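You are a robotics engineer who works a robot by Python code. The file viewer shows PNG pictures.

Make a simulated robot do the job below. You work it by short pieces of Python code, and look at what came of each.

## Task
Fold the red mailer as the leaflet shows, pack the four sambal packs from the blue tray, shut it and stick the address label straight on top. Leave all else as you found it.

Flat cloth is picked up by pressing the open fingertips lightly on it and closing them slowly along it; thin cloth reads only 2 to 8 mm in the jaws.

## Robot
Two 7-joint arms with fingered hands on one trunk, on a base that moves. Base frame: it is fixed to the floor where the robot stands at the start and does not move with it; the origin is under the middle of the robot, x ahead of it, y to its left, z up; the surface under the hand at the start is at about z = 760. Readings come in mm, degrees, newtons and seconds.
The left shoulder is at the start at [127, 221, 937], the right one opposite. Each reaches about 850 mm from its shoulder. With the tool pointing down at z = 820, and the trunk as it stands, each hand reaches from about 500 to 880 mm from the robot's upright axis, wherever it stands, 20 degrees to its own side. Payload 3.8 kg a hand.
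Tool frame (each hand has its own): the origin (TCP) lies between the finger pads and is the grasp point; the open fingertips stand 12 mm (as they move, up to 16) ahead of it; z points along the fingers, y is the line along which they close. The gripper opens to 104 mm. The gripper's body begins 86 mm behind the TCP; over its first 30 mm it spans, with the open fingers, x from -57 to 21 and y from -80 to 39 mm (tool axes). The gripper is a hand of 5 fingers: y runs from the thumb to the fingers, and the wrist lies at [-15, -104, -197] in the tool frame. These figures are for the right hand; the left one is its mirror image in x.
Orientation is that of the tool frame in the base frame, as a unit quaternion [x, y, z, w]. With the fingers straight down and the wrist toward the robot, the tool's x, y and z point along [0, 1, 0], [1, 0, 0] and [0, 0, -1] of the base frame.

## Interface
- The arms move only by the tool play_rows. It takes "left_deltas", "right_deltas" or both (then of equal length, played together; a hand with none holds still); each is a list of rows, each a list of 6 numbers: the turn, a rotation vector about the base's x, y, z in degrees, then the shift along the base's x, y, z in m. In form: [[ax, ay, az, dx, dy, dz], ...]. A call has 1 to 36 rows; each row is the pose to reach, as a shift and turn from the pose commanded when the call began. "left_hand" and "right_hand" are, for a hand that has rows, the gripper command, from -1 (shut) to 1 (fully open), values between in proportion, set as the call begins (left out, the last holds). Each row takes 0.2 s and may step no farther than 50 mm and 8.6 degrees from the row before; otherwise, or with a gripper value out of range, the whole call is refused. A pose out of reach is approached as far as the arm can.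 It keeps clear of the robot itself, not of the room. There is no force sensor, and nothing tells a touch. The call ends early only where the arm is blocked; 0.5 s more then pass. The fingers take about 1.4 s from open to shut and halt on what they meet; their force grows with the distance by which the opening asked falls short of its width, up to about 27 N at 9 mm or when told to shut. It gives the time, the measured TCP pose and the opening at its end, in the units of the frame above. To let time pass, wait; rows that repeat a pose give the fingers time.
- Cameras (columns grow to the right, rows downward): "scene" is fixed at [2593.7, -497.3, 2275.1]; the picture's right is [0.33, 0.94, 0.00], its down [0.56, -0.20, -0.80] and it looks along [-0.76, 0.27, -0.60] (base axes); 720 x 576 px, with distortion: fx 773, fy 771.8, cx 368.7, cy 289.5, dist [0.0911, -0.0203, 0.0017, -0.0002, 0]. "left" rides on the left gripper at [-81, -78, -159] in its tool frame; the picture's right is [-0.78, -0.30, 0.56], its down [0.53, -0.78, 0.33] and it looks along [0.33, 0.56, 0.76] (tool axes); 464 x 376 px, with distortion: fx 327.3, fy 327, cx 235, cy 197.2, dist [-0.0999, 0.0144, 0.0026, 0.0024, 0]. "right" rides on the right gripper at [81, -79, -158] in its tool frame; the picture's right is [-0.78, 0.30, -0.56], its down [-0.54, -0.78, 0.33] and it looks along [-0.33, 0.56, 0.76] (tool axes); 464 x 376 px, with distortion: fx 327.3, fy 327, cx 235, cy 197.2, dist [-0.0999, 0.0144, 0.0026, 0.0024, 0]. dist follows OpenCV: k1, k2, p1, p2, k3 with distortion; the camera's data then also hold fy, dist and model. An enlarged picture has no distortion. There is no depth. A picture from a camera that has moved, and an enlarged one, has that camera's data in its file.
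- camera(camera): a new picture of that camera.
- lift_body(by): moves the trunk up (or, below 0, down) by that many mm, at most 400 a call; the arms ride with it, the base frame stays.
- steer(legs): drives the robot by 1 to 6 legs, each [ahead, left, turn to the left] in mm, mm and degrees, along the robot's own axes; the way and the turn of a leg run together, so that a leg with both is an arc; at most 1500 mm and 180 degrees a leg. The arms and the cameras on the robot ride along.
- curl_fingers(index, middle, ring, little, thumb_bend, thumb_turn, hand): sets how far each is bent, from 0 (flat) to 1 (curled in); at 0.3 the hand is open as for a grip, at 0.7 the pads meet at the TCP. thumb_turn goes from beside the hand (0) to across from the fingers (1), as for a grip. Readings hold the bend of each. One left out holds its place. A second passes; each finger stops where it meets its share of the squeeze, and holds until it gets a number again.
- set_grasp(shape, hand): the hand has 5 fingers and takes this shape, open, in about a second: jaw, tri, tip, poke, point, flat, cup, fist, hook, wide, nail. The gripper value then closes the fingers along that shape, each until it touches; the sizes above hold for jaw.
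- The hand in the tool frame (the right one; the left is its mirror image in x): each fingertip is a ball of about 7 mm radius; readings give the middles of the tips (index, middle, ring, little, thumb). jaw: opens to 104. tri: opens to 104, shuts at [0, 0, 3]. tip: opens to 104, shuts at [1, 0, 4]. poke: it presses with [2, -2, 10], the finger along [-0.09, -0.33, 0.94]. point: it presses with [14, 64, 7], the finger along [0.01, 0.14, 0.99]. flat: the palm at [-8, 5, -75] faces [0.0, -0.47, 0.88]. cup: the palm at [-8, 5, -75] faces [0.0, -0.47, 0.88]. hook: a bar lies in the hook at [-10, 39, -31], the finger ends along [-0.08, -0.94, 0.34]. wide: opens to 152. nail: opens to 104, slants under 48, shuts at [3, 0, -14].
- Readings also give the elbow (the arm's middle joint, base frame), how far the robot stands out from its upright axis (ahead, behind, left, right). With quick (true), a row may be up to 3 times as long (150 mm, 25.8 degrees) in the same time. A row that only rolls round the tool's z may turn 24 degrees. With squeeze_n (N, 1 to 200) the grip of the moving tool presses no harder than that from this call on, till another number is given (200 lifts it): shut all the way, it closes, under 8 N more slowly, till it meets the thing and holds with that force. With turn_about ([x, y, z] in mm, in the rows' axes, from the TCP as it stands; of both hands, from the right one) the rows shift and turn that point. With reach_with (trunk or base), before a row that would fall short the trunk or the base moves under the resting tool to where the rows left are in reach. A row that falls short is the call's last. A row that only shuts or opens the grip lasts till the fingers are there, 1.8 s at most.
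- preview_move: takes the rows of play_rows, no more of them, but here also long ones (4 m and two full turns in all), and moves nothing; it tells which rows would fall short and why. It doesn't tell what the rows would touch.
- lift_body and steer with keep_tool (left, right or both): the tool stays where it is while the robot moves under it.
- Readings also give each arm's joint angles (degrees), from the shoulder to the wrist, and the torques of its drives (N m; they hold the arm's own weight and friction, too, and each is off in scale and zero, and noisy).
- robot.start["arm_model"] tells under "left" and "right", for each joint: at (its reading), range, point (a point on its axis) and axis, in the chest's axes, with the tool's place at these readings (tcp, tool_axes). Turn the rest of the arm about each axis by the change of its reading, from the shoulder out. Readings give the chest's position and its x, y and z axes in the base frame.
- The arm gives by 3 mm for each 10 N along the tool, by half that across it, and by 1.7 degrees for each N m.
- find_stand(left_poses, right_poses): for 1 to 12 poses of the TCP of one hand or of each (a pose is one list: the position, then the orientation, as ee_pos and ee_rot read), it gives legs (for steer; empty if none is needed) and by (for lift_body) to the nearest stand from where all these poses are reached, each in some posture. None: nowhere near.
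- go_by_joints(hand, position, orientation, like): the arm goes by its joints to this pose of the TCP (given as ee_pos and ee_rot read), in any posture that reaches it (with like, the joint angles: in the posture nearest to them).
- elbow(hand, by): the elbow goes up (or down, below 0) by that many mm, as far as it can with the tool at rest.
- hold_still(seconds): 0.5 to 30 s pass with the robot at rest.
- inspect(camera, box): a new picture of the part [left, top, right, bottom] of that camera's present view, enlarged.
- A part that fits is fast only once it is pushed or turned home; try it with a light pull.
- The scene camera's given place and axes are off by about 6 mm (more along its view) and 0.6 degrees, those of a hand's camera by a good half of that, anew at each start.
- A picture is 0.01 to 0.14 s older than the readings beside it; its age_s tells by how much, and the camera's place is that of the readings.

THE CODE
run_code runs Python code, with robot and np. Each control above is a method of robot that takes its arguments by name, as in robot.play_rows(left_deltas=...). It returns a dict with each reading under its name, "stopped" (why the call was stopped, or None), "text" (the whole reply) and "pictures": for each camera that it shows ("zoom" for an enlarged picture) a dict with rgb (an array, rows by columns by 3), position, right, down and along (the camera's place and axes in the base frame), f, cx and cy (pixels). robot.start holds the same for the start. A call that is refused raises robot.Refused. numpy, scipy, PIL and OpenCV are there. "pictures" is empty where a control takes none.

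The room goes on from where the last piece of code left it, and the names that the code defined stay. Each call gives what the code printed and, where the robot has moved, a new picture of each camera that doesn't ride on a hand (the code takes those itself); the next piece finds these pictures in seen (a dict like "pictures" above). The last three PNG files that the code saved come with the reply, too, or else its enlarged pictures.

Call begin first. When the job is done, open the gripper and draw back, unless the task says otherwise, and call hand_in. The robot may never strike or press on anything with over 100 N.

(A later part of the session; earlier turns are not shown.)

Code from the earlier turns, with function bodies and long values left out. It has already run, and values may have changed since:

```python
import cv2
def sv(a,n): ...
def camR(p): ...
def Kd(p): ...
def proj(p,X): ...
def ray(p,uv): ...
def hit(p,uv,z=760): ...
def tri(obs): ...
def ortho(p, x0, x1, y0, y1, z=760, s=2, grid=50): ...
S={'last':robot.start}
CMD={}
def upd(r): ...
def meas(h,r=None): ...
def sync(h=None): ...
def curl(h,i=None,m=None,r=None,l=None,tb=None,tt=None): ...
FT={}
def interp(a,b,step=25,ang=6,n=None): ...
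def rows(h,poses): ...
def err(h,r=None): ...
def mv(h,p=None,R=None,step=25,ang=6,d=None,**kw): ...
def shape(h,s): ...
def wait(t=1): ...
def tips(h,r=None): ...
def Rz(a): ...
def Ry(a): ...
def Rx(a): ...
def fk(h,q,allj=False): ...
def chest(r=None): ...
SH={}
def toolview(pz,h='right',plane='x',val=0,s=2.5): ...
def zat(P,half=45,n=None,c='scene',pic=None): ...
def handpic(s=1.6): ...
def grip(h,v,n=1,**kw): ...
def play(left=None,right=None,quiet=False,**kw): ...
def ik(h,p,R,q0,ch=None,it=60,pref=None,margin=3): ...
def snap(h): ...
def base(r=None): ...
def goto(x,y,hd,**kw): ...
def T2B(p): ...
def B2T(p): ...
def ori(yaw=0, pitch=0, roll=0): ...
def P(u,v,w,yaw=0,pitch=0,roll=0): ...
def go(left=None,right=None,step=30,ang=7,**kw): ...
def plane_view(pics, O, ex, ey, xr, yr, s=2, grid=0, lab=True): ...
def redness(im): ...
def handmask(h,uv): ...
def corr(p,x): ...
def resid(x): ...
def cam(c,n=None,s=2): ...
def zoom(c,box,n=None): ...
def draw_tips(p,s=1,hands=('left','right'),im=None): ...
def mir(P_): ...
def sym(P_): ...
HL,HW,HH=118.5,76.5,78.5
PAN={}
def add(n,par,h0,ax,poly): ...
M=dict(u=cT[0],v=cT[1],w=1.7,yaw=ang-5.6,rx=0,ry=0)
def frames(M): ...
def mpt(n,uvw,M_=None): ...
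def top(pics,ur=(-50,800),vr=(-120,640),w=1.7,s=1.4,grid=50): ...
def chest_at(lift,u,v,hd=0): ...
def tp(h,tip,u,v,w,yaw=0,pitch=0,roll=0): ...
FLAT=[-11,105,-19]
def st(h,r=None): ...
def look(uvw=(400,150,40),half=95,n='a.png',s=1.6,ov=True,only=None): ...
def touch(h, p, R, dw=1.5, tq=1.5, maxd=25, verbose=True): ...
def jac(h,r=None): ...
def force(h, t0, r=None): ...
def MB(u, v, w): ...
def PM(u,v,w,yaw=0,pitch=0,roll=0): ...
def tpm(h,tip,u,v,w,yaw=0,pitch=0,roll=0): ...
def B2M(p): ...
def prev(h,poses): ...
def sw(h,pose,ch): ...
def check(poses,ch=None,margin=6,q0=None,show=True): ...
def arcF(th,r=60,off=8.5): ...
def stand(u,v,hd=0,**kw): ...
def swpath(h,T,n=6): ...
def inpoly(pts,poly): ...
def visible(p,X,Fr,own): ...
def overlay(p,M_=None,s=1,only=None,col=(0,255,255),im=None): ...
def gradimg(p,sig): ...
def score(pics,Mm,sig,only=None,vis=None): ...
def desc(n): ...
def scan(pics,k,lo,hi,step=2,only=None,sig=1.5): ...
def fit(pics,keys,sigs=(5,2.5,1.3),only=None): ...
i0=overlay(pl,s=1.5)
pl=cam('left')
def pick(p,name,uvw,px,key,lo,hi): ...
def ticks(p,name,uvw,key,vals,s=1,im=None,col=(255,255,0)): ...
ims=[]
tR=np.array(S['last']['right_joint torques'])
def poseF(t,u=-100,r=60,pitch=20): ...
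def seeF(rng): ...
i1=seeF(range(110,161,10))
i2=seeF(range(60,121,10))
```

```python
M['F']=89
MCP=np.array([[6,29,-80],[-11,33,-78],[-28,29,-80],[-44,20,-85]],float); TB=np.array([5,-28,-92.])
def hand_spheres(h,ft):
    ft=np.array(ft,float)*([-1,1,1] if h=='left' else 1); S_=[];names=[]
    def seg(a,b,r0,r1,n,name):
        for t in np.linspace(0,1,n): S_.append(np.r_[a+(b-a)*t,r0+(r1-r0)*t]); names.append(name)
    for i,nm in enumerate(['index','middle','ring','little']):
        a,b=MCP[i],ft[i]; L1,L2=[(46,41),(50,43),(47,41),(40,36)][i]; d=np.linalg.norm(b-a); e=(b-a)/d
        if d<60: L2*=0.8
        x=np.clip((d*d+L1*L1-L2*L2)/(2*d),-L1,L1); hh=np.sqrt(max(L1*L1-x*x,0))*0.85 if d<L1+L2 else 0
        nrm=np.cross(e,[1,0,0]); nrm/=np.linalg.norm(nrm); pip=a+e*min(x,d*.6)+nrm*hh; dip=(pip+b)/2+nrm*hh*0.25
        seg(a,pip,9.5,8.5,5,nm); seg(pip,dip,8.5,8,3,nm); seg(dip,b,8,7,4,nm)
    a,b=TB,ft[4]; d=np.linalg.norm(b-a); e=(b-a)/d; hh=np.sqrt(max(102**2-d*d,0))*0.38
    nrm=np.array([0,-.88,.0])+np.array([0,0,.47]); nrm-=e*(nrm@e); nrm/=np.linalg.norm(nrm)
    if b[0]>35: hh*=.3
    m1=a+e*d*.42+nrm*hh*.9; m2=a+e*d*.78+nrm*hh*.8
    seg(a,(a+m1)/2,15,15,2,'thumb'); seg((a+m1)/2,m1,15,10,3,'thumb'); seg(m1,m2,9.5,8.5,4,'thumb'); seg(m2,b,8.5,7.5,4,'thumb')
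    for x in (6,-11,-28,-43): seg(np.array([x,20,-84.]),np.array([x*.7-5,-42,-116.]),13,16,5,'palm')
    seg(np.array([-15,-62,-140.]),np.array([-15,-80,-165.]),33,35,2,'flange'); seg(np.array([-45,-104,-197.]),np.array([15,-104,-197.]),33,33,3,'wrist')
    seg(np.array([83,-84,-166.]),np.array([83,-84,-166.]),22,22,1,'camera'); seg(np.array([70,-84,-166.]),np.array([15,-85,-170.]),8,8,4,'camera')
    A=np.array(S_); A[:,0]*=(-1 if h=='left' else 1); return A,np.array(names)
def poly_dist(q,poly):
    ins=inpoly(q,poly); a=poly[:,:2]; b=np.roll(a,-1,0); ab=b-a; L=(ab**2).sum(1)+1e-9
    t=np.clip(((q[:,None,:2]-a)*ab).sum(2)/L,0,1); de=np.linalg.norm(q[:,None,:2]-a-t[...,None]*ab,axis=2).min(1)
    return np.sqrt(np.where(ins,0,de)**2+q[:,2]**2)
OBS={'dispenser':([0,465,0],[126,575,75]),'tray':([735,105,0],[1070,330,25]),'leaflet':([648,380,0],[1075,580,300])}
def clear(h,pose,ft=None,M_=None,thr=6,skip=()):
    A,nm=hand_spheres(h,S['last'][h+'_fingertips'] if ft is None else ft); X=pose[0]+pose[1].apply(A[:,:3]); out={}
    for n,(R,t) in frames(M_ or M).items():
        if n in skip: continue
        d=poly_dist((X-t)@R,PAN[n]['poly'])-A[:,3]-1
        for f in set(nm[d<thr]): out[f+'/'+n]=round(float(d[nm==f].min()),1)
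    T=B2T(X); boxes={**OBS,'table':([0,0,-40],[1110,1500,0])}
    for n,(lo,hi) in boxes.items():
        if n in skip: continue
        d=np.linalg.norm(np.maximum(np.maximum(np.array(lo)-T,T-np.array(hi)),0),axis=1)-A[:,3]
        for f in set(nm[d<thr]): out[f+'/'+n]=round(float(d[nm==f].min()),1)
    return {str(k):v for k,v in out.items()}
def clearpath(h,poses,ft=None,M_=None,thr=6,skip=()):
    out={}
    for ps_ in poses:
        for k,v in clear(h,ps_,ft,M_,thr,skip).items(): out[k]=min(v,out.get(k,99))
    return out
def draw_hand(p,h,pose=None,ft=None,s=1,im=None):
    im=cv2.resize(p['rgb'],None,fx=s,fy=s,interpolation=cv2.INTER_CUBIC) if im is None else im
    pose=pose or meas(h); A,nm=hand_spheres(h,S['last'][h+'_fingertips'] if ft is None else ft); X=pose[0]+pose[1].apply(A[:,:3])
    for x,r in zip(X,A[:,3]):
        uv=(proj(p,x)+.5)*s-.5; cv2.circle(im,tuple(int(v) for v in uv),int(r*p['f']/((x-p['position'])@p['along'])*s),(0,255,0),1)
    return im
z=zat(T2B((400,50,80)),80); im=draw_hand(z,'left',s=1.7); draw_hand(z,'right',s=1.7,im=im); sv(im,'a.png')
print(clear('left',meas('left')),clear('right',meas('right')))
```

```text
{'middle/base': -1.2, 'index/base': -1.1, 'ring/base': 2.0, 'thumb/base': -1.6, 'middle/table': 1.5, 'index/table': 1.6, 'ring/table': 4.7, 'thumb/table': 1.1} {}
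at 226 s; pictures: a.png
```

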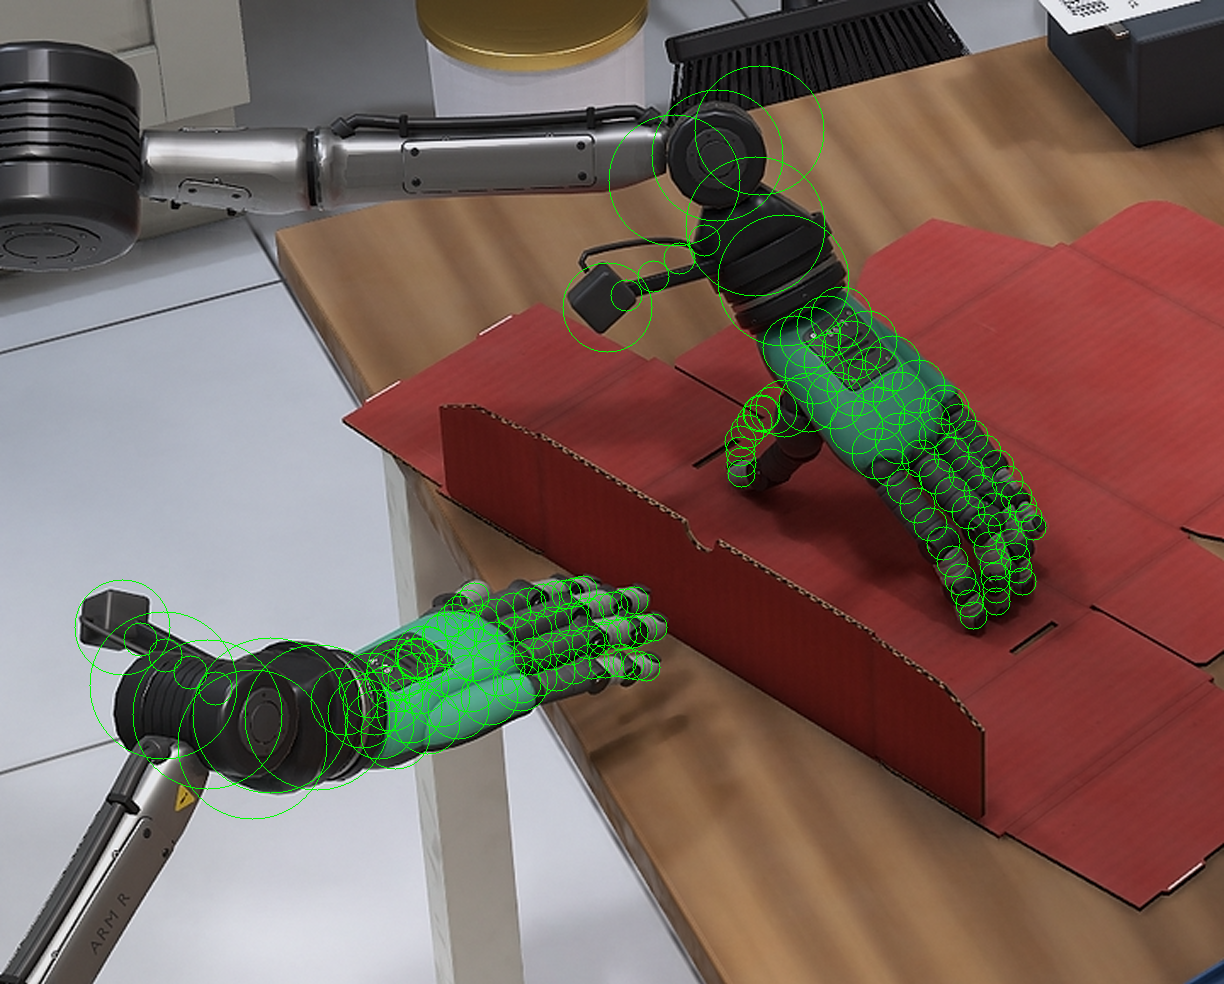

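```python
go(left=PM(0,32,130,-90),step=25,quiet=True)
w1=tp('right',FLAT,560,60,130,25,10); print(swpath('right',w1),clearpath('right',interp(CMD['right'],w1,10)))
w0=tpm('right',FLAT,20,-125,110,0,15); print(swpath('right',w0),clearpath('right',interp(CMD['right'],w0,10)))
NT=[1.6,-28,-14]
LP=[tpm('left',NT,-195,245,8,-90,0),tpm('left',NT,-150,245,60,-90,0)]
RP=[PM(10,0,-12,55)]
for st_ in [(120,330,-400,0),(120,300,-380,-10),(80,330,-420,0)]:
    print(st_); check({'right':RP,'left':LP},chest_at(*st_))
```

```text
[310, 300, 292, 287, 285, 286, 290] {}
[310, 302, 294, 288, 281, 276, 271] {}
(120, 330, -400, 0)
   right [ 57.  33. -46.  85.  78. -72. -46.] e 0.0 sw 498 elb [ 692. -139.  153.]
   left [ 89.   5. -41.   8.  79. -69. -81.] e 37.9 sw 631 elb [102. -43. 276.]
   left [ 97.  -1. -43.   8.  79. -70. -78.] e 88.6 sw 638 elb [136. -41. 313.]
(120, 300, -380, -10)
   right [ 61.  24. -51.  79.  78. -75. -51.] e 0.0 sw 516 elb [ 665. -153.  155.]
   left [ 65.  34. -38.  57.  78. -71. -54.] e 0.1 sw 574 elb [-13. -38. 187.]
   left [ 73.  28. -40.  53.  76. -74. -49.] e 0.2 sw 581 elb [ 15. -16. 211.]
(80, 330, -420, 0)
   right [ 64.  33. -43.  87.  78. -78. -43.] e 0.0 sw 490 elb [ 692. -132.  118.]
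   left [ 94.   8. -40.  11.  76. -73. -74.] e 2.1 sw 626 elb [ 87. -46. 236.]
   left [104.  -1. -41.   8.  76. -73. -75.] e 75.9 sw 637 elb [132. -43. 287.]
at 228 s; pictures: scene
```

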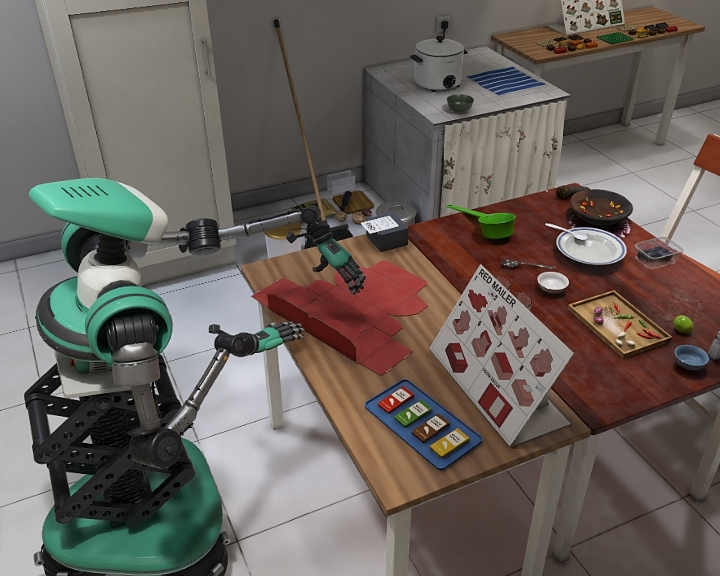

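```python
z=zoom('scene',[0,160,420,576]); b=base(); f=Rz(b[2]).apply([1,0,0]); l=Rz(b[2]).apply([0,1,0])
sv(np.hstack([plane_view(z,np.array([b[0],b[1],0])+l*o,f,[0,0,1],(-400,560),(0,1200),s=.7,grid=100) for o in(-150,0)]),'a.png')
```

```text
at 228 s; pictures: a.png
```

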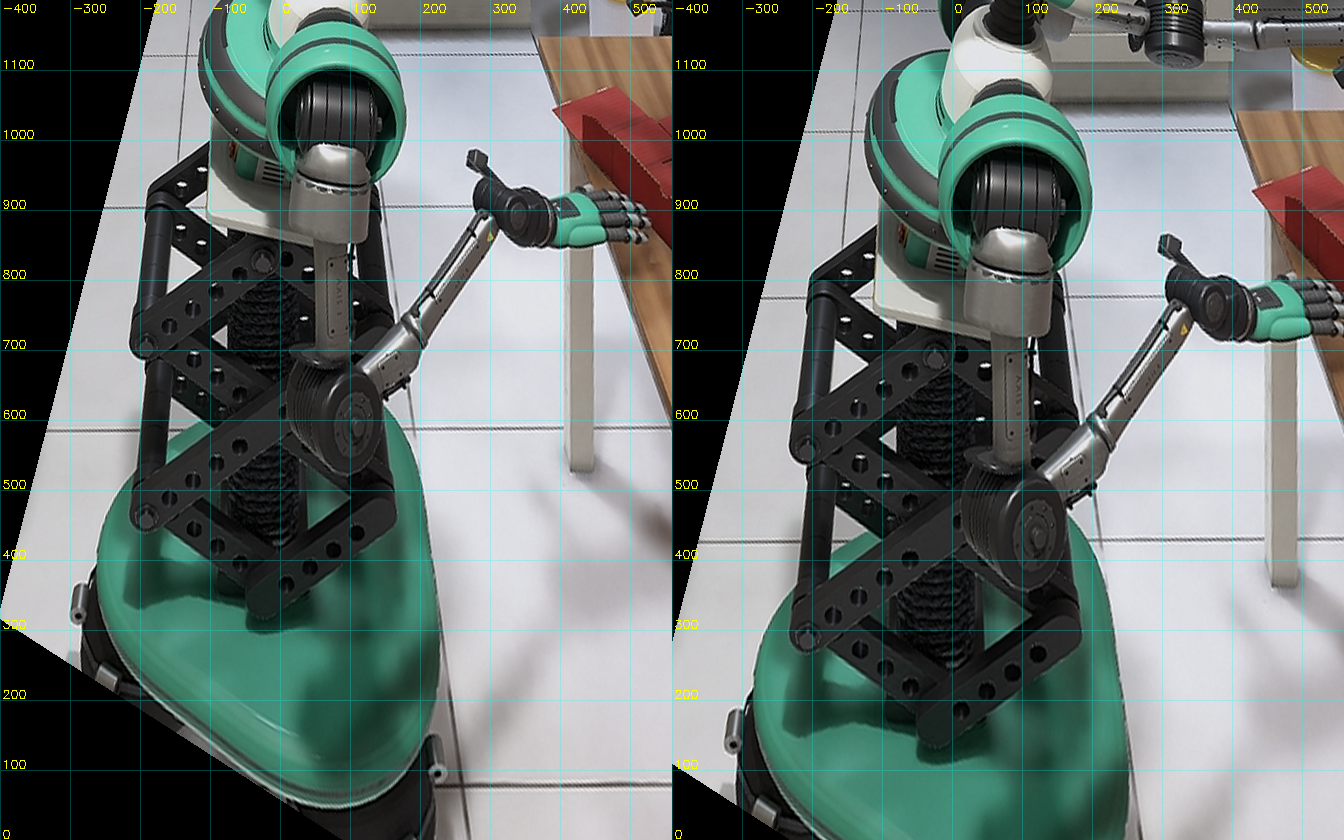

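```python
go(right=w1); go(right=P(560,20,200,50,0)); shape('right','wide')
def elb(): print('elbows',B2T(S['last']['left_elbow']),B2T(S['last']['right_elbow']))
go(left=P(220,60,220,-60,0)); elb()
r=upd(robot.elbow(hand='right',by=80)); elb()
stand(300,-375,-10); elb()
shape('left','nail'); r=grip('left',-0.15); r=wait(.5); print(r['left_fingertips'],r['left_bend'],r['left_gripper_width'])
r=curl('left',0,0,0,0); r=curl('left',0,0,0,0); print(r['left_fingertips'],r['left_bend'])
print(B2T(CMD['left'][0]),B2T(CMD['right'][0]))
z=zat(meas('left')[0],45,'a.png')
```

```text
right [ 993.4 -170.   853.4] err [ 2.2 -1.1  0.3] [-0.3 -0.1 -0.2] q [ 14.  45.  -3. 136.  45. -74.  12.]
right [ 954.9 -118.1  960.1] err [ 2.  -0.7  0.1] [-0.2 -0.4 -0.2] q [ 59.  38. -21. 110.  69. -97.  -7.]
left [ 609.8 -116.1  980. ] err [-0.8 -0.5  0. ] [ 0.  -0.4 -0.3] q [ 69.  38. -26.  94.  78. -96. -23.]
elbows [  10.7 -221.7  220.7] [ 793.1 -239.8  184.1]
elbows [  10.9 -218.3  220.5] [ 846.1 -256.9  260.6]
base None [740.2, -534.4, 86.5] [651.0, 387.0, 468.0, 527.0]
stand [ 302.1 -370.7] -9.900000000000006
elbows [-33.9 -20.3 223.5] [ 785.2 -205.   259.6]
[[-0.8, 29.4, -14.5], [8.2, -4.2, -47.3], [24.9, -7.1, -54.8], [37.2, -7.6, -61.1], [-0.9, -30.5, -14.7]] [0.62, 0.93, 0.95, 0.96, 0.4, 1.0] 44.0
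[[-11.0, 85.5, -16.3], [10.6, 51.6, -3.3], [28.0, 40.8, -8.7], [40.9, 28.4, -21.8], [-0.9, -30.5, -14.7]] [0.12, 0.38, 0.48, 0.59, 0.4, 1.0]
[221.8 217.5 221.3] [551.9 117.  200.5]
at 244 s; pictures: scene, a.png
```

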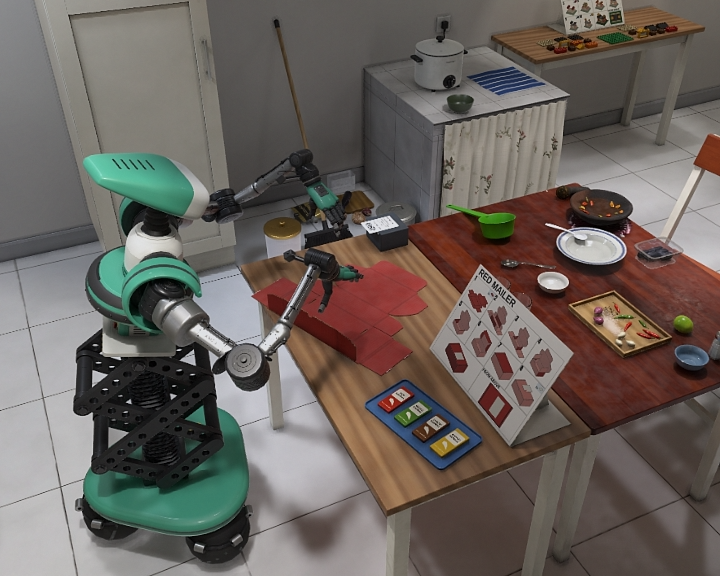

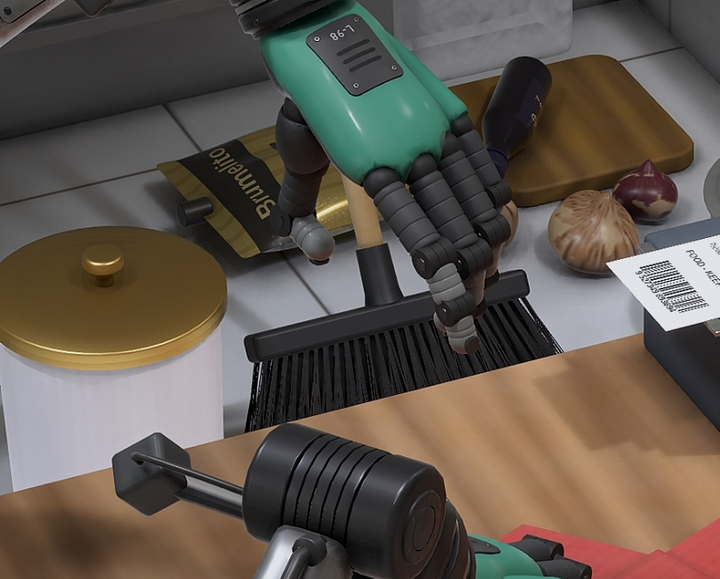

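```python
def settle(h,n=6):
    for k in range(n):
        a=np.array(S['last'][h+'_bend']); r=wait(.8)
        if abs(np.array(r[h+'_bend'])-a).max()<0.015: break
    print(h,r[h+'_bend'],r[h+'_fingertips'])
curl('left',0,0,0,0); settle('left')
NT=np.array(S['last']['left_fingertips'][4])*[-1,1,1]
hr=PM(10,0,-11,55,0.7); print(clear('right',hr))
go(right=PM(10,0,110,55,0.7)); tRh=touch('right',*PM(10,0,2,55,0.7),dw=2,tq=8); elb()
pn=tpm('left',NT,-196,245,14,-90,0); print(clear('left',pn,thr=12))
go(left=tpm('left',NT,-196,245,80,-90,0))
tL=touch('left',*pn,dw=1,tq=2.5,maxd=12); st('left'); print(B2M(tips('left')[4]))
z=zat(tips('left')[4],40,'a.png'); cam('left','b.png');
```

```text
left [0.0, 0.0, 0.0, 0.0, 0.4, 1.0] [[-11.6, 95.8, -24.8], [11.0, 105.5, -19.9], [33.3, 97.5, -24.4], [52.4, 75.2, -37.2], [-0.9, -30.5, -14.7]]
{'middle/base': -6.8, 'index/base': -5.3, 'ring/base': -2.8, 'thumb/base': -7.6, 'ring/B': 0.4, 'middle/table': -4.1, 'index/table': -2.6, 'ring/table': -0.1, 'thumb/table': -4.9}
right [800.7  -1.7 871.2] err [-2.  -0.7  1.2] [-0.2 -0.   0.1] q [ 74.  30. -54.  89.  88. -80. -40.]
[(np.float64(0.0), np.float64(1.2), np.float64(-0.6)), (np.float64(-2.0), np.float64(1.5), np.float64(0.6)), (np.float64(-4.0), np.float64(0.4), np.float64(0.3)), (np.float64(-6.0), np.float64(1.3), np.float64(2.0)), (np.float64(-8.0), np.float64(3.0), np.float64(4.9)), (np.float64(-10.0), np.float64(4.5), np.float64(7.5)), (np.float64(-12.0), np.float64(6.5), np.float64(10.0))]
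elbows [-33.9 -20.3 223.5] [ 684.  -140.3  174.6]
{'middle/lid': 9.5, 'thumb/table': 6.5}
left [529.2 125.1 824.8] err [ 0.3 -1.5 -0.5] [ 0.1 -0.2 -0.2] q [ 63.  35. -28.  68.  73. -81. -47.]
[(np.float64(-1.7), np.float64(0.0), np.float64(-1.0)), (np.float64(-2.7), np.float64(-0.1), np.float64(-0.4)), (np.float64(-3.7), np.float64(0.9), np.float64(0.5)), (np.float64(-4.7), np.float64(-0.8), np.float64(-0.8)), (np.float64(-5.7), np.float64(0.7), np.float64(-0.0)), (np.float64(-6.7), np.float64(0.5), np.float64(0.7)), (np.float64(-7.7), np.float64(1.0), np.float64(0.5)), (np.float64(-8.7), np.float64(1.1), np.float64(2.6))]
left cmd [165.8 309.8  -8.7] err [-0.3 -1.8  1.9] [ 0.1 -0.2 -0. ] tipw [18.4 13.6 18.  30.8  7.8] tq [11.5  5.6  3.1  6.4  0.6  0.2 -0.1]
[-197.   243.5    7.8]
at 263 s; pictures: scene, a.png, b.png
```

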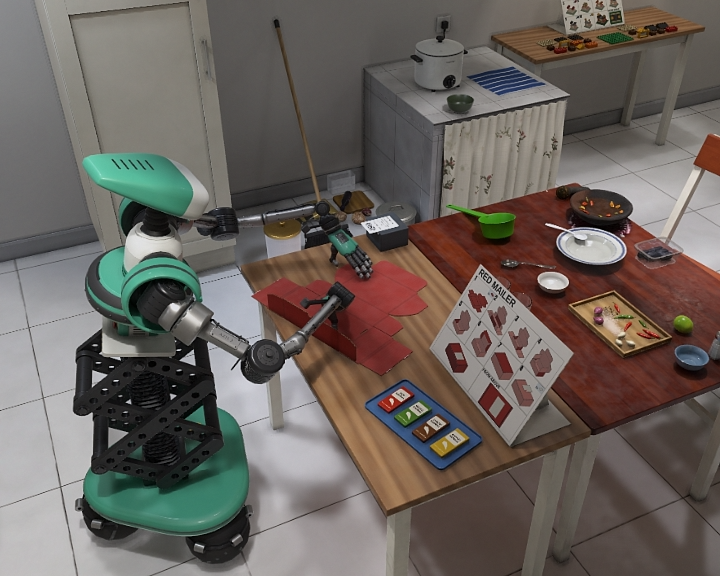

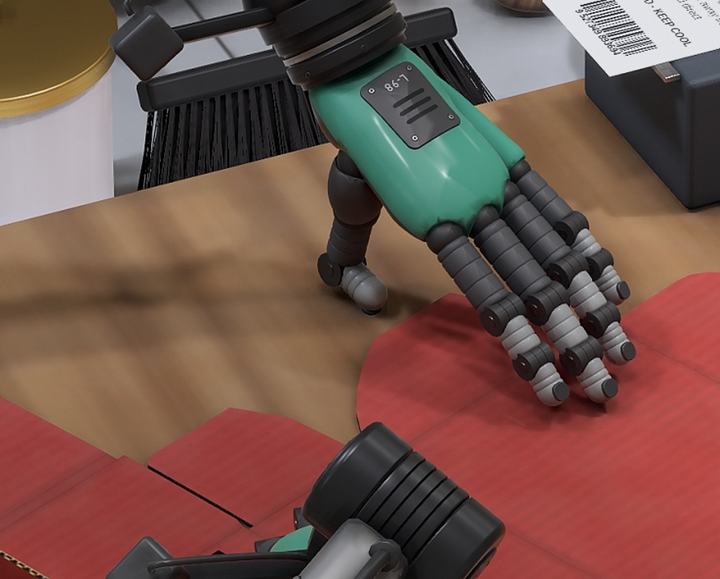

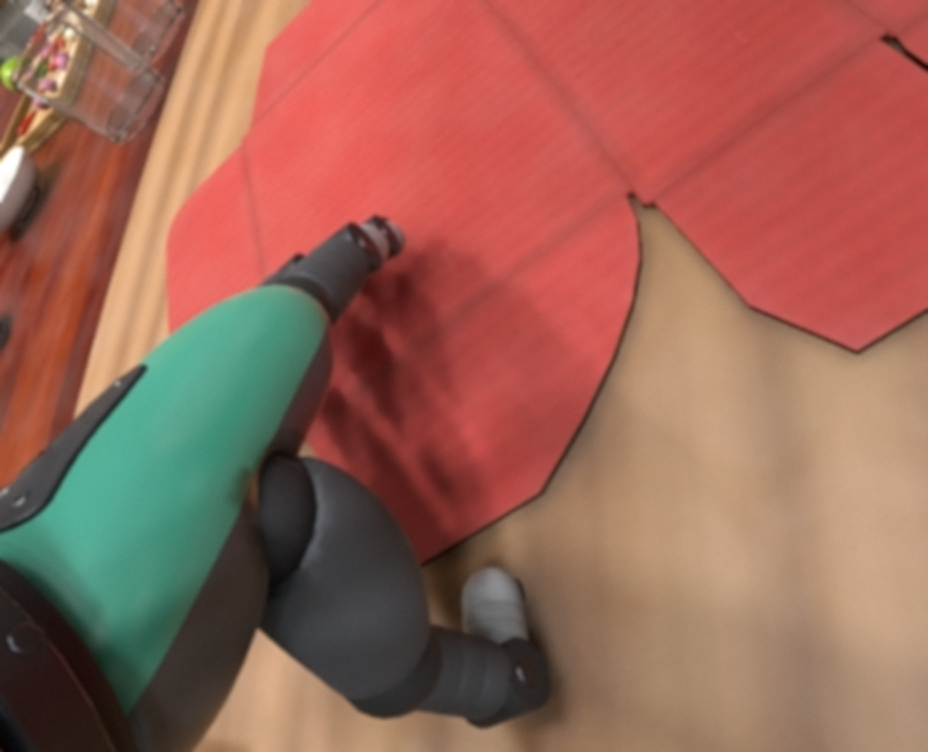

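```python
w0=B2T(CMD['left'][0]+CMD['left'][1].apply(NT*[-1,1,1]))[2]; print(w0)
go(left=tpm('left',NT,-194,245,w0,-90,6),step=3,ang=2,quiet=True); st('left')
ims=[]
for u in [-186,-182,-178,-174,-168]:
    go(left=tpm('left',NT,u,245,w0,-90,6),step=2,quiet=True); print(u,B2M(tips('left')[4]),force('left',tL))
    if u>-184: ims.append(zat(tips('left')[4],20,c='scene')['rgb'][:570:1,:710])
sv(np.vstack([np.hstack(ims[:2]),np.hstack(ims[2:])]),'a.png'); cam('left','b.png');
```

```text
6.0
left cmd [168.9 311.1  -5.4] err [-1.  -1.5  0.5] [-0.1  0.3 -0.1] tipw [29.3 25.4 29.1 39.6  6.7] tq [12.2  5.   3.4  6.7  0.8  0.3 -0.1]
-186 [-187.9  244.1    8.6] [-1.1 -0.9  3.1]
-182 [-183.2  243.     7.8] [-1.1 -1.1  3.5]
-178 [-180.5  244.2    8.1] [-4.2 -2.1  4.7]
-174 [-177.9  243.4    7.7] [-5.9 -0.8  3.8]
-168 [-172.   242.9    8.2] [-7.4 -0.8  3.8]
at 269 s; pictures: scene, a.png, b.png
```

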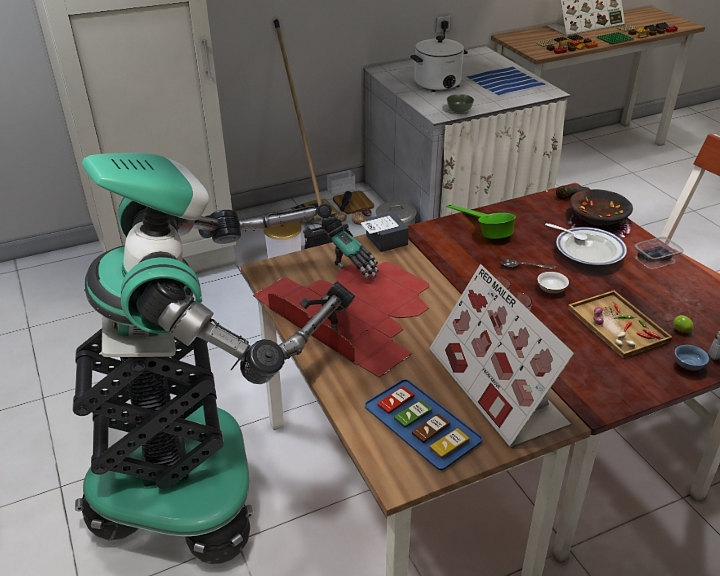

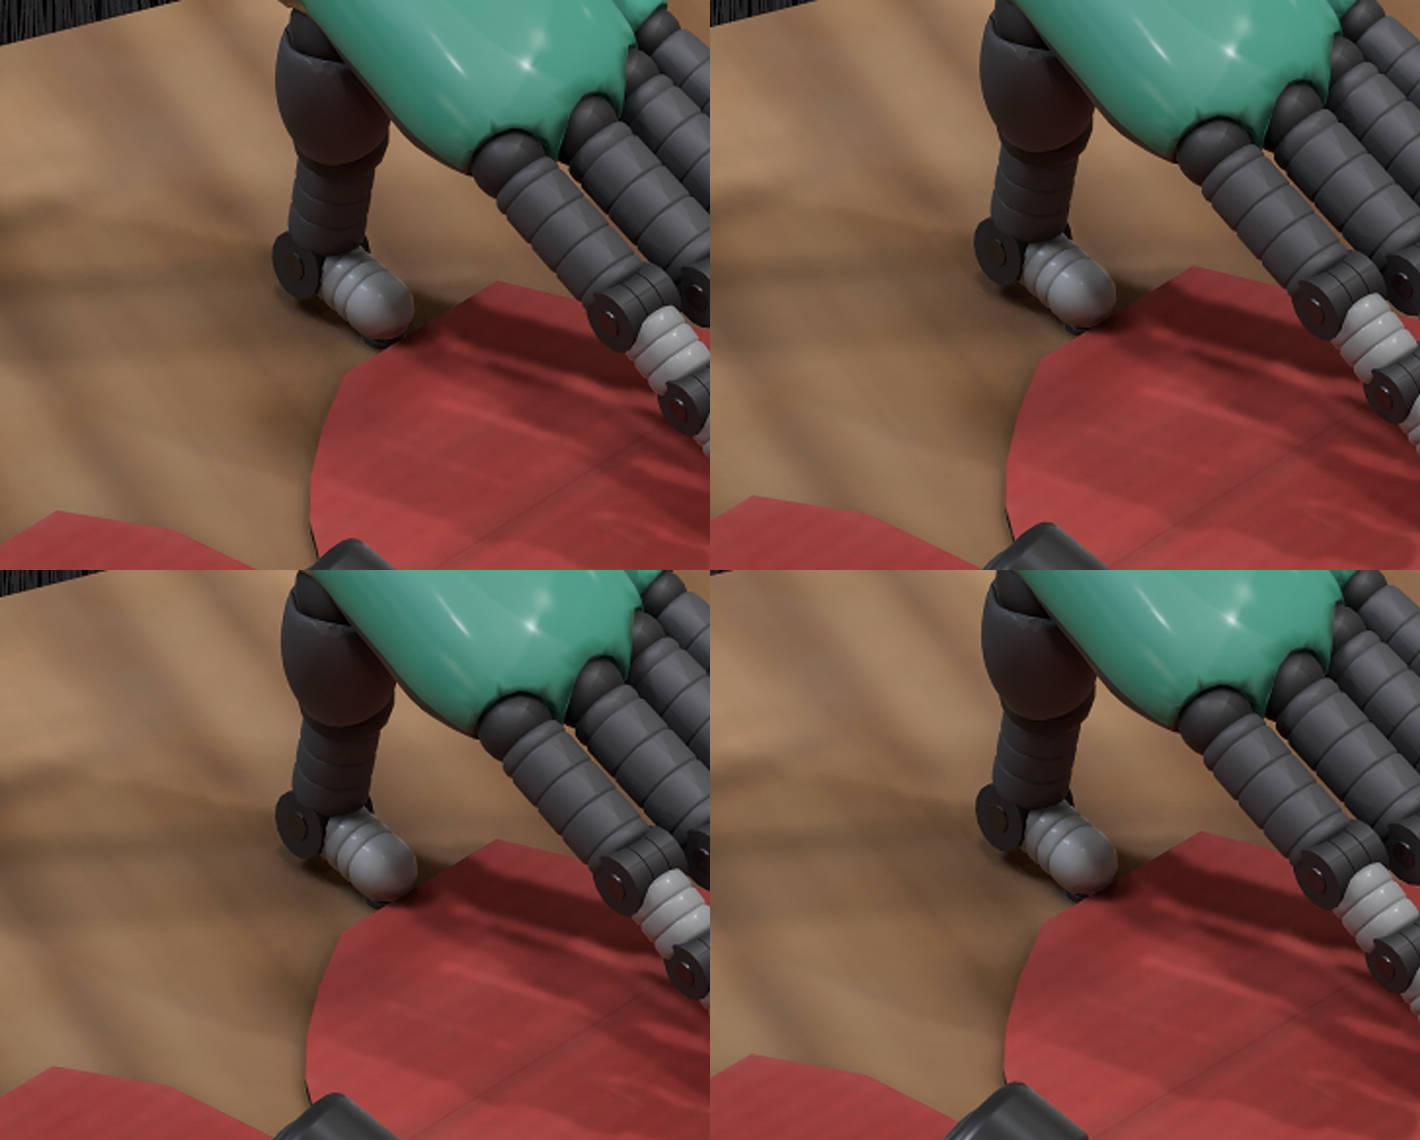

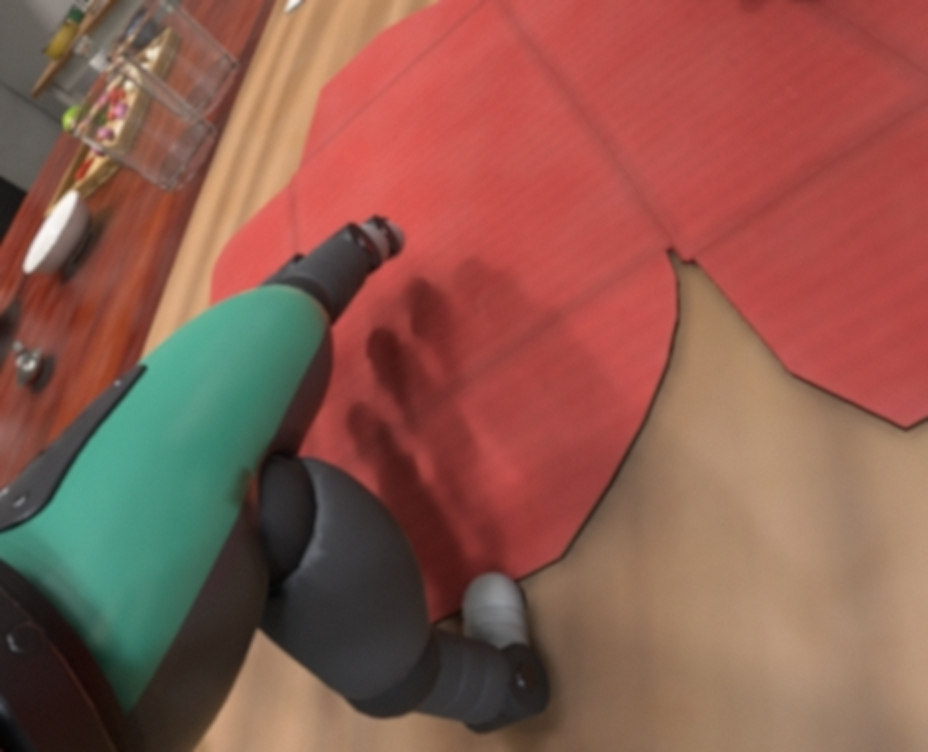

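```python
ims=[]
for u,dw in [(-167,5),(-165.5,12),(-163,22)]:
    go(left=tpm('left',NT,u,245,w0+dw,-90,6),step=2,quiet=True); print(u,B2M(tips('left')[4]),force('left',tL))
    ims.append(zat(tips('left')[4],32,c='scene')['rgb'][:570,:710])
sv(np.hstack(ims),'a.png'); cam('left','b.png');
```

```text
-167 [-171.3  244.9    9.2] [-4.4  1.  -1.2]
-165.5 [-168.4  243.9   15.9] [-3.9  0.7 -1. ]
-163 [-163.1  243.7   28.2] [ 0.2  0.7 -1.1]
at 273 s; pictures: scene, b.png
```

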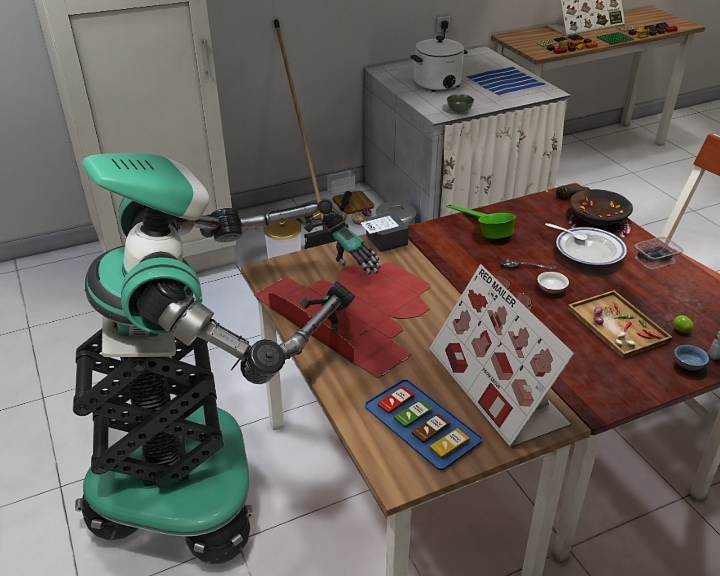

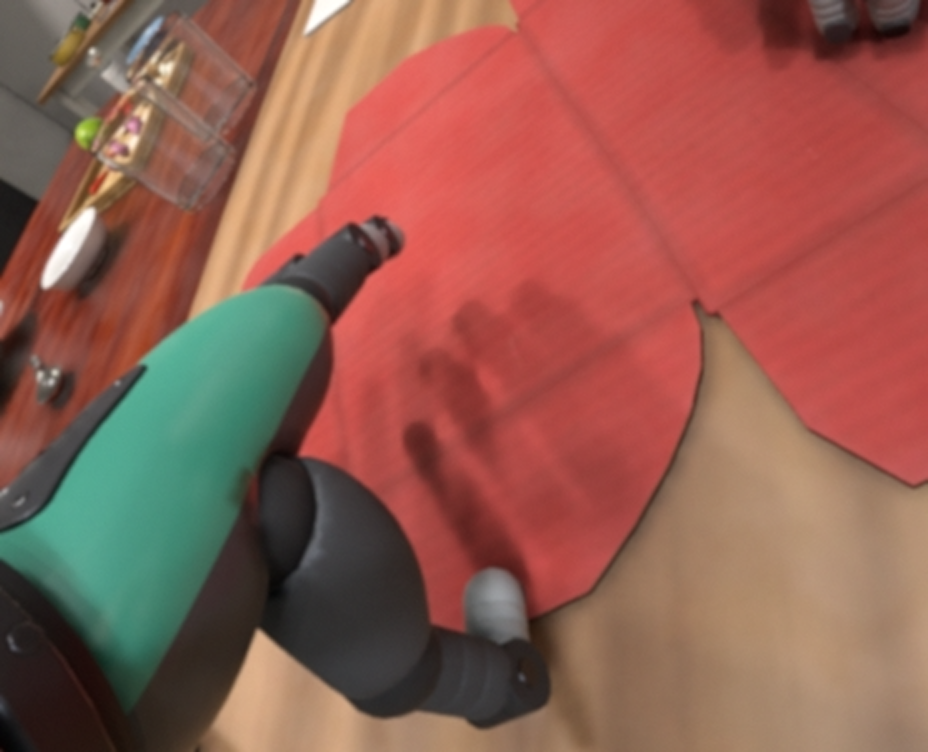

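View /workdir/runs/start0/a.png

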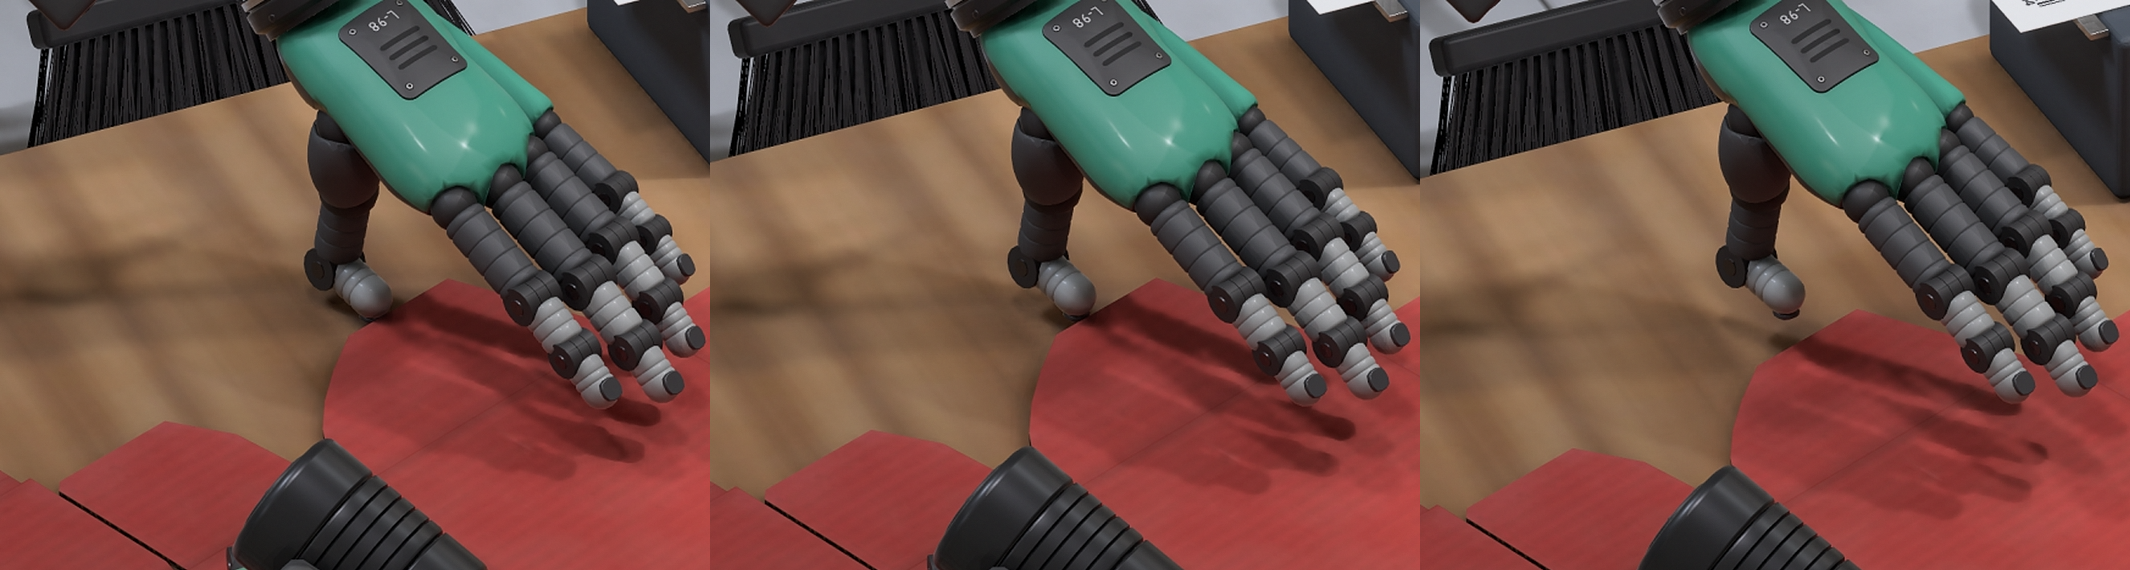

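```python
go(left=tpm('left',NT,-200,200,150,-90,6),right=PM(10,0,130,55,0.7),quiet=True)
go(left=P(60,60,260,-40,0),right=P(600,60,200,40,0)); shape('right','jaw'); shape('left','flat')
z=look(n=None,half=100,uvw=(400,200,30)); M['yaw']=20; fit(z,['u','v','yaw'],sigs=(8,4,2,1.2)); sv(overlay(z,s=1.6),'a.png')
```

```text
left [ 449.8 -134.6 1019. ] err [-1.8 -1.2 -1. ] [ 0.   0.1 -0. ] q [  19.   62.   35.  133.   90. -102.    5.]
right [987.4 -72.4 961.1] err [-0.8  0.8  1.1] [ 0.1  0.3 -0.1] q [ 65.  71. -36. 119.  94. -74.  -7.]
{'u': 419.0, 'v': 148.9, 'yaw': 20.4}
at 279 s; pictures: scene, a.png
```

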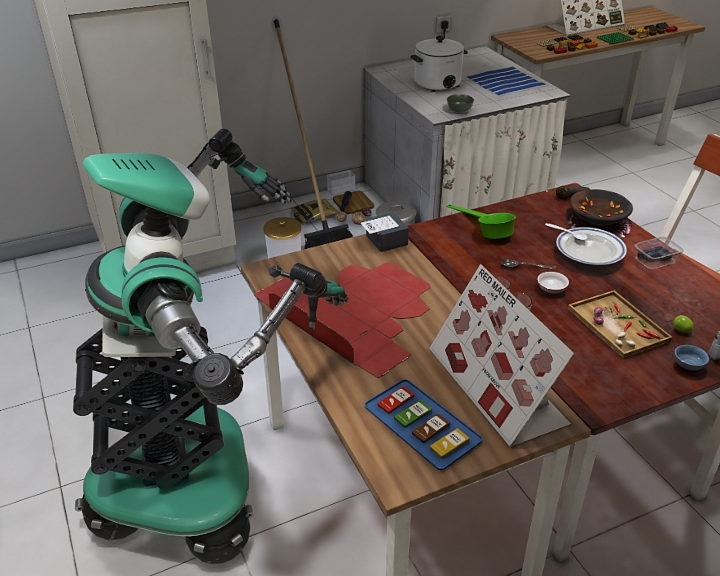

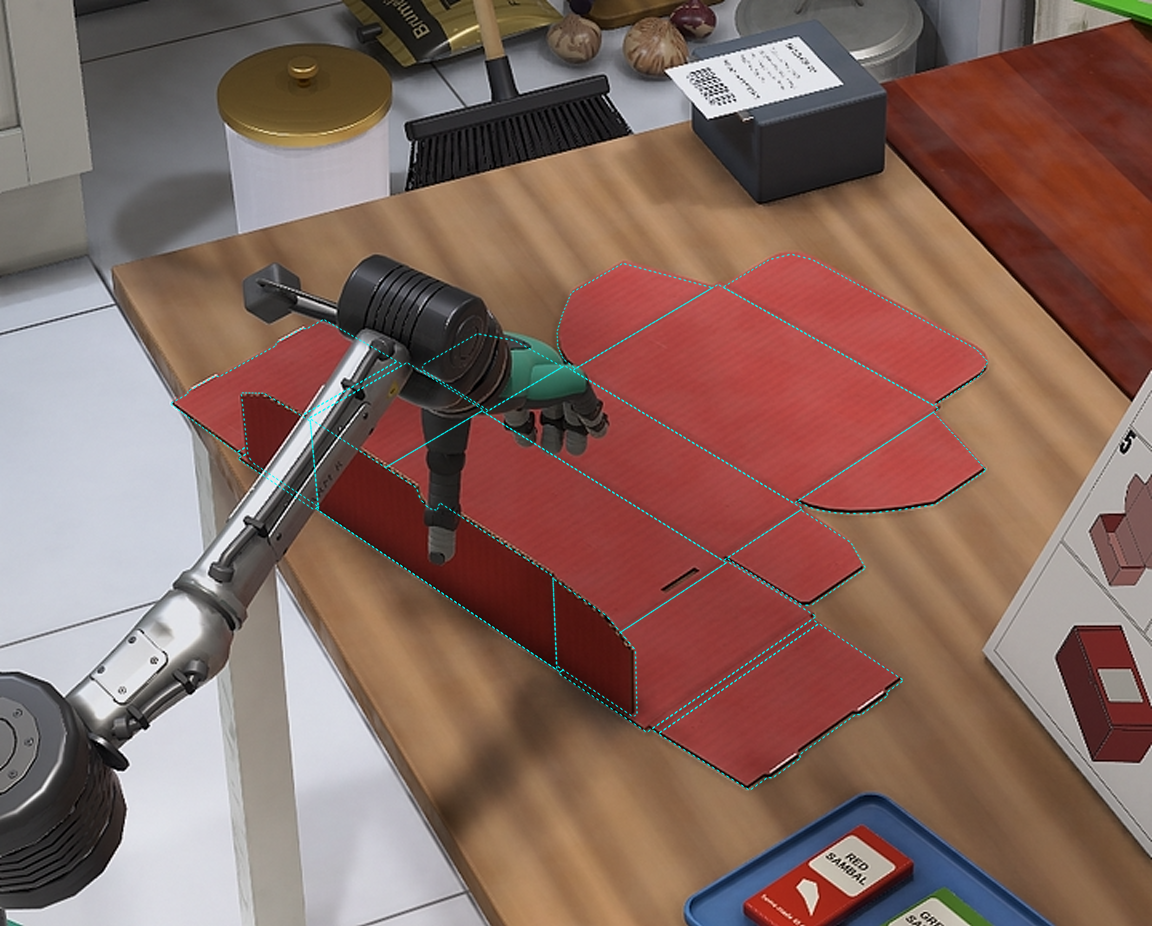

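```python
FT_FLAT=np.array(SH['flat']); 
def ftm(h,ft): return np.array(ft,float)*([-1,1,1] if h=='left' else 1)
Msave=dict(M)
M.update(u=190,v=135,yaw=92)
def arcB(th,r=60,off=8.5):
    a=np.radians(th); return (HW+r*np.cos(a)+off*np.sin(a),1+r*np.sin(a)-off*np.cos(a))
def poseB(th,r,pitch,u=-30,off=8.5,yaw=-180): return tpm('left',FLAT,u,*arcB(th,r,off),yaw,pitch)
planB=[(-6,135,48),(0,135,48),(10,130,46),(20,115,42),(30,95,36),(40,75,30),(50,62,25),(70,60,20),(90,60,20),(110,60,17),(135,60,12)]
for th,r,pt in planB:
    print(th,clear('left',poseB(th,r,pt),ftm('left',FT_FLAT),{**M,'B':max(th,0)},thr=8))
# holding hand: fingers bent b, thumb aside
for b,pitch,v in [(0.0,-10,10),(0.1,0,5),(0.2,10,0),(0.2,15,-5),(0.3,25,-10),(0.3,20,-15),(0.3,25,-20),(0.2,10,-10)]:
    ft=FT[b].copy() if b>0 else FT_FLAT.copy(); ft[4]=FT_FLAT[4]
    if b==.3: ft[:4]=SH['jaw'][:4]
    hp=tpm('right',ft[1],0,v,9.5,0,pitch); print(b,pitch,v,clear('right',hp,ft,{**M,'B':138},thr=15,skip=('base','table')))
LP=[poseB(*x) for x in planB[::2]]; RP=[hp]
for st_ in [(120,150,-350,0),(80,150,-370,0),(80,120,-370,0)]:
    print(st_); check({'right':RP,'left':LP},chest_at(*st_))
M.update(Msave)
```

```text
-6 {}
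0 {'middle/lid': 0.8, 'index/lid': 4.2, 'ring/lid': 3.0}
10 {'middle/lid': 0.8, 'index/lid': 5.5, 'ring/lid': 4.3}
20 {'middle/lid': 0.8, 'index/lid': 6.4, 'ring/lid': 5.2}
30 {'middle/lid': 0.7, 'index/lid': 7.0, 'ring/lid': 5.8}
40 {'middle/B': 0.7, 'ring/B': 7.2, 'middle/lid': 1.1, 'index/lid': 7.5, 'ring/lid': 6.3}
50 {'middle/B': 0.6, 'ring/B': 6.9, 'middle/lid': 7.9}
70 {'middle/B': 0.4}
90 {'middle/B': 0.3}
110 {'middle/B': 0.2}
135 {'middle/B': 0.1}
0.0 -10 10 {'palm/F': 3.0, 'little/F': 7.1, 'ring/F': 12.9, 'thumb/F': -10.1, 'index/F': 12.9, 'flange/lid': 8.2, 'wrist/tuck': -6.2, 'camera/tuck': -8.4, 'flange/tuck': -22.7}
0.1 0 5 {'palm/F': -1.6, 'little/F': 2.3, 'ring/F': 9.8, 'thumb/F': -9.7, 'index/F': 9.8, 'wrist/tuck': 11.4, 'flange/tuck': 4.3}
0.2 10 0 {'palm/F': -4.6, 'little/F': -0.7, 'ring/F': 7.4, 'thumb/F': -8.7, 'middle/F': 13.4, 'index/F': 7.4}
0.2 15 -5 {'palm/F': -10.9, 'little/F': -7.2, 'ring/F': -3.9, 'thumb/F': -8.7, 'middle/F': 1.9, 'index/F': -3.9}
0.3 25 -10 {'palm/F': -9.4, 'little/F': -7.6, 'ring/F': -5.3, 'thumb/F': -10.0, 'middle/F': -0.2, 'index/F': -5.3}
0.3 20 -15 {'palm/F': -10.3, 'little/F': -7.2, 'ring/F': -4.4, 'thumb/F': -9.5, 'middle/F': 2.8, 'index/F': -4.4}
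0.3 25 -20 {'palm/F': 0.6, 'little/F': -9.7, 'ring/F': -5.7, 'thumb/F': -8.5, 'middle/F': -6.7, 'index/F': -7.3}
0.2 10 -10 {'palm/F': -9.1, 'little/F': -4.6, 'ring/F': -2.4, 'thumb/F': -8.7, 'middle/F': 4.7, 'index/F': -2.4}
(120, 150, -350, 0)
   right [ 46.  45. -40.  97.  96. -73. -64.] e 0.0 sw 457 elb [ 565. -142.  153.]
   left [  28.   36.  -20.   55.  126.  -93. -115.] e 0.1 sw 578 elb [-235. -193.   96.]
   left [  23.   41.  -18.   68.  128.  -88. -107.] e 0.1 sw 547 elb [-256. -214.  106.]
   left [ 20.  48. -18.  87. 123. -76. -94.] e 0.0 sw 490 elb [-282. -227.  126.]
   left [ 24.  52. -24.  99. 113. -69. -80.] e 0.0 sw 449 elb [-294. -218.  144.]
   left [ 30.  52. -28. 106. 105. -66. -68.] e 0.1 sw 422 elb [-294. -200.  150.]
   left [ 39.  49. -37. 109.  93. -67. -54.] e 0.2 sw 408 elb [-279. -170.  149.]
(80, 150, -370, 0)
   right [ 53.  45. -36.  99.  96. -78. -59.] e 0.2 sw 447 elb [ 566. -137.  114.]
   left [  28.   41.  -18.   67.  130.  -89. -107.] e 0.0 sw 550 elb [-256. -213.   60.]
   left [  25.   46.  -15.   77.  131.  -85. -101.] e 0.1 sw 522 elb [-274. -226.   72.]
   left [ 25.  52. -17.  93. 125. -75. -88.] e 0.0 sw 469 elb [-296. -230.   95.]
   left [ 31.  56. -23. 103. 115. -69. -74.] e 0.3 sw 432 elb [-306. -215.  114.]
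   left [ 39.  55. -28. 109. 108. -68. -62.] e 0.1 sw 409 elb [-302. -194.  120.]
   left [ 48.  50. -37. 112.  96. -69. -49.] e 0.1 sw 397 elb [-285. -160.  119.]
(80, 120, -370, 0)
   right [ 51.  48. -34.  98.  99. -79. -62.] e 0.0 sw 451 elb [ 548. -147.  121.]
   left [  27.   40.  -19.   71.  129.  -85. -106.] e 0.0 sw 539 elb [-281. -217.   54.]
   left [ 24.  44. -17.  81. 130. -81. -99.] e 0.1 sw 510 elb [-299. -227.   67.]
   left [ 26.  50. -19.  96. 123. -71. -86.] e 0.0 sw 459 elb [-320. -226.   90.]
   left [ 33.  54. -26. 105. 112. -66. -71.] e 0.0 sw 424 elb [-328. -206.  108.]
   left [ 41.  52. -32. 110. 104. -66. -58.] e 0.1 sw 404 elb [-322. -181.  113.]
   left [ 51.  47. -41. 112.  92. -68. -45.] e 0.2 sw 397 elb [-301. -145.  113.]
at 279 s; pictures: none, as the robot has not moved
```

```python
grip('right',0.4,3)
pg=PM(-32,-HW,42,0,0); print(clearpath('right',interp(PM(-32,-HW,130),pg,10),thr=10))
go(right=PM(-32,-HW,140,0,0)); elb(); go(right=pg,step=15); elb()
r=grip('right',-1,1,squeeze_n=22); r=wait(1.0); print(r['right_gripper_width'],r['right_fingertips'],r['right_bend']); st('right')
z=look(n='a.png',half=55,uvw=(420,80,60),ov=True); cam('right','b.png');
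```

```text
{}
right [802.4 -89.2 901.3] err [-2.  -1.5  1.3] [ 0.1  0.1 -0. ] q [ 70.  41. -57. 130.  51. -86.  44.]
elbows [-157.4 -176.8  210.9] [ 736.9 -162.1  217.3]
right [802.3 -87.2 803.1] err [-2.1  0.5  1.1] [0.2 0.2 0.1] q [ 61.  44. -65. 127.  38. -74.  44.]
elbows [-157.  -178.   207.1] [ 743.4 -194.9  187.3]
0.1 [[7.8, 2.2, 3.4], [-11.2, 2.2, 3.4], [-27.0, 1.1, 1.2], [-42.4, 1.1, -13.3], [1.8, -11.2, 3.5]] [0.71, 0.71, 0.71, 0.72, 0.68, 1.0]
right cmd [415.7  66.1  42. ] err [-2.2  0.8  1.2] [0.3 0.2 0.2] tipw [39.8 39.8 42.  56.5 39.6] tq [10.7 -0.3  7.4  2.6 -0.4  0.5  0. ]
at 291 s; pictures: scene, a.png, b.png
```

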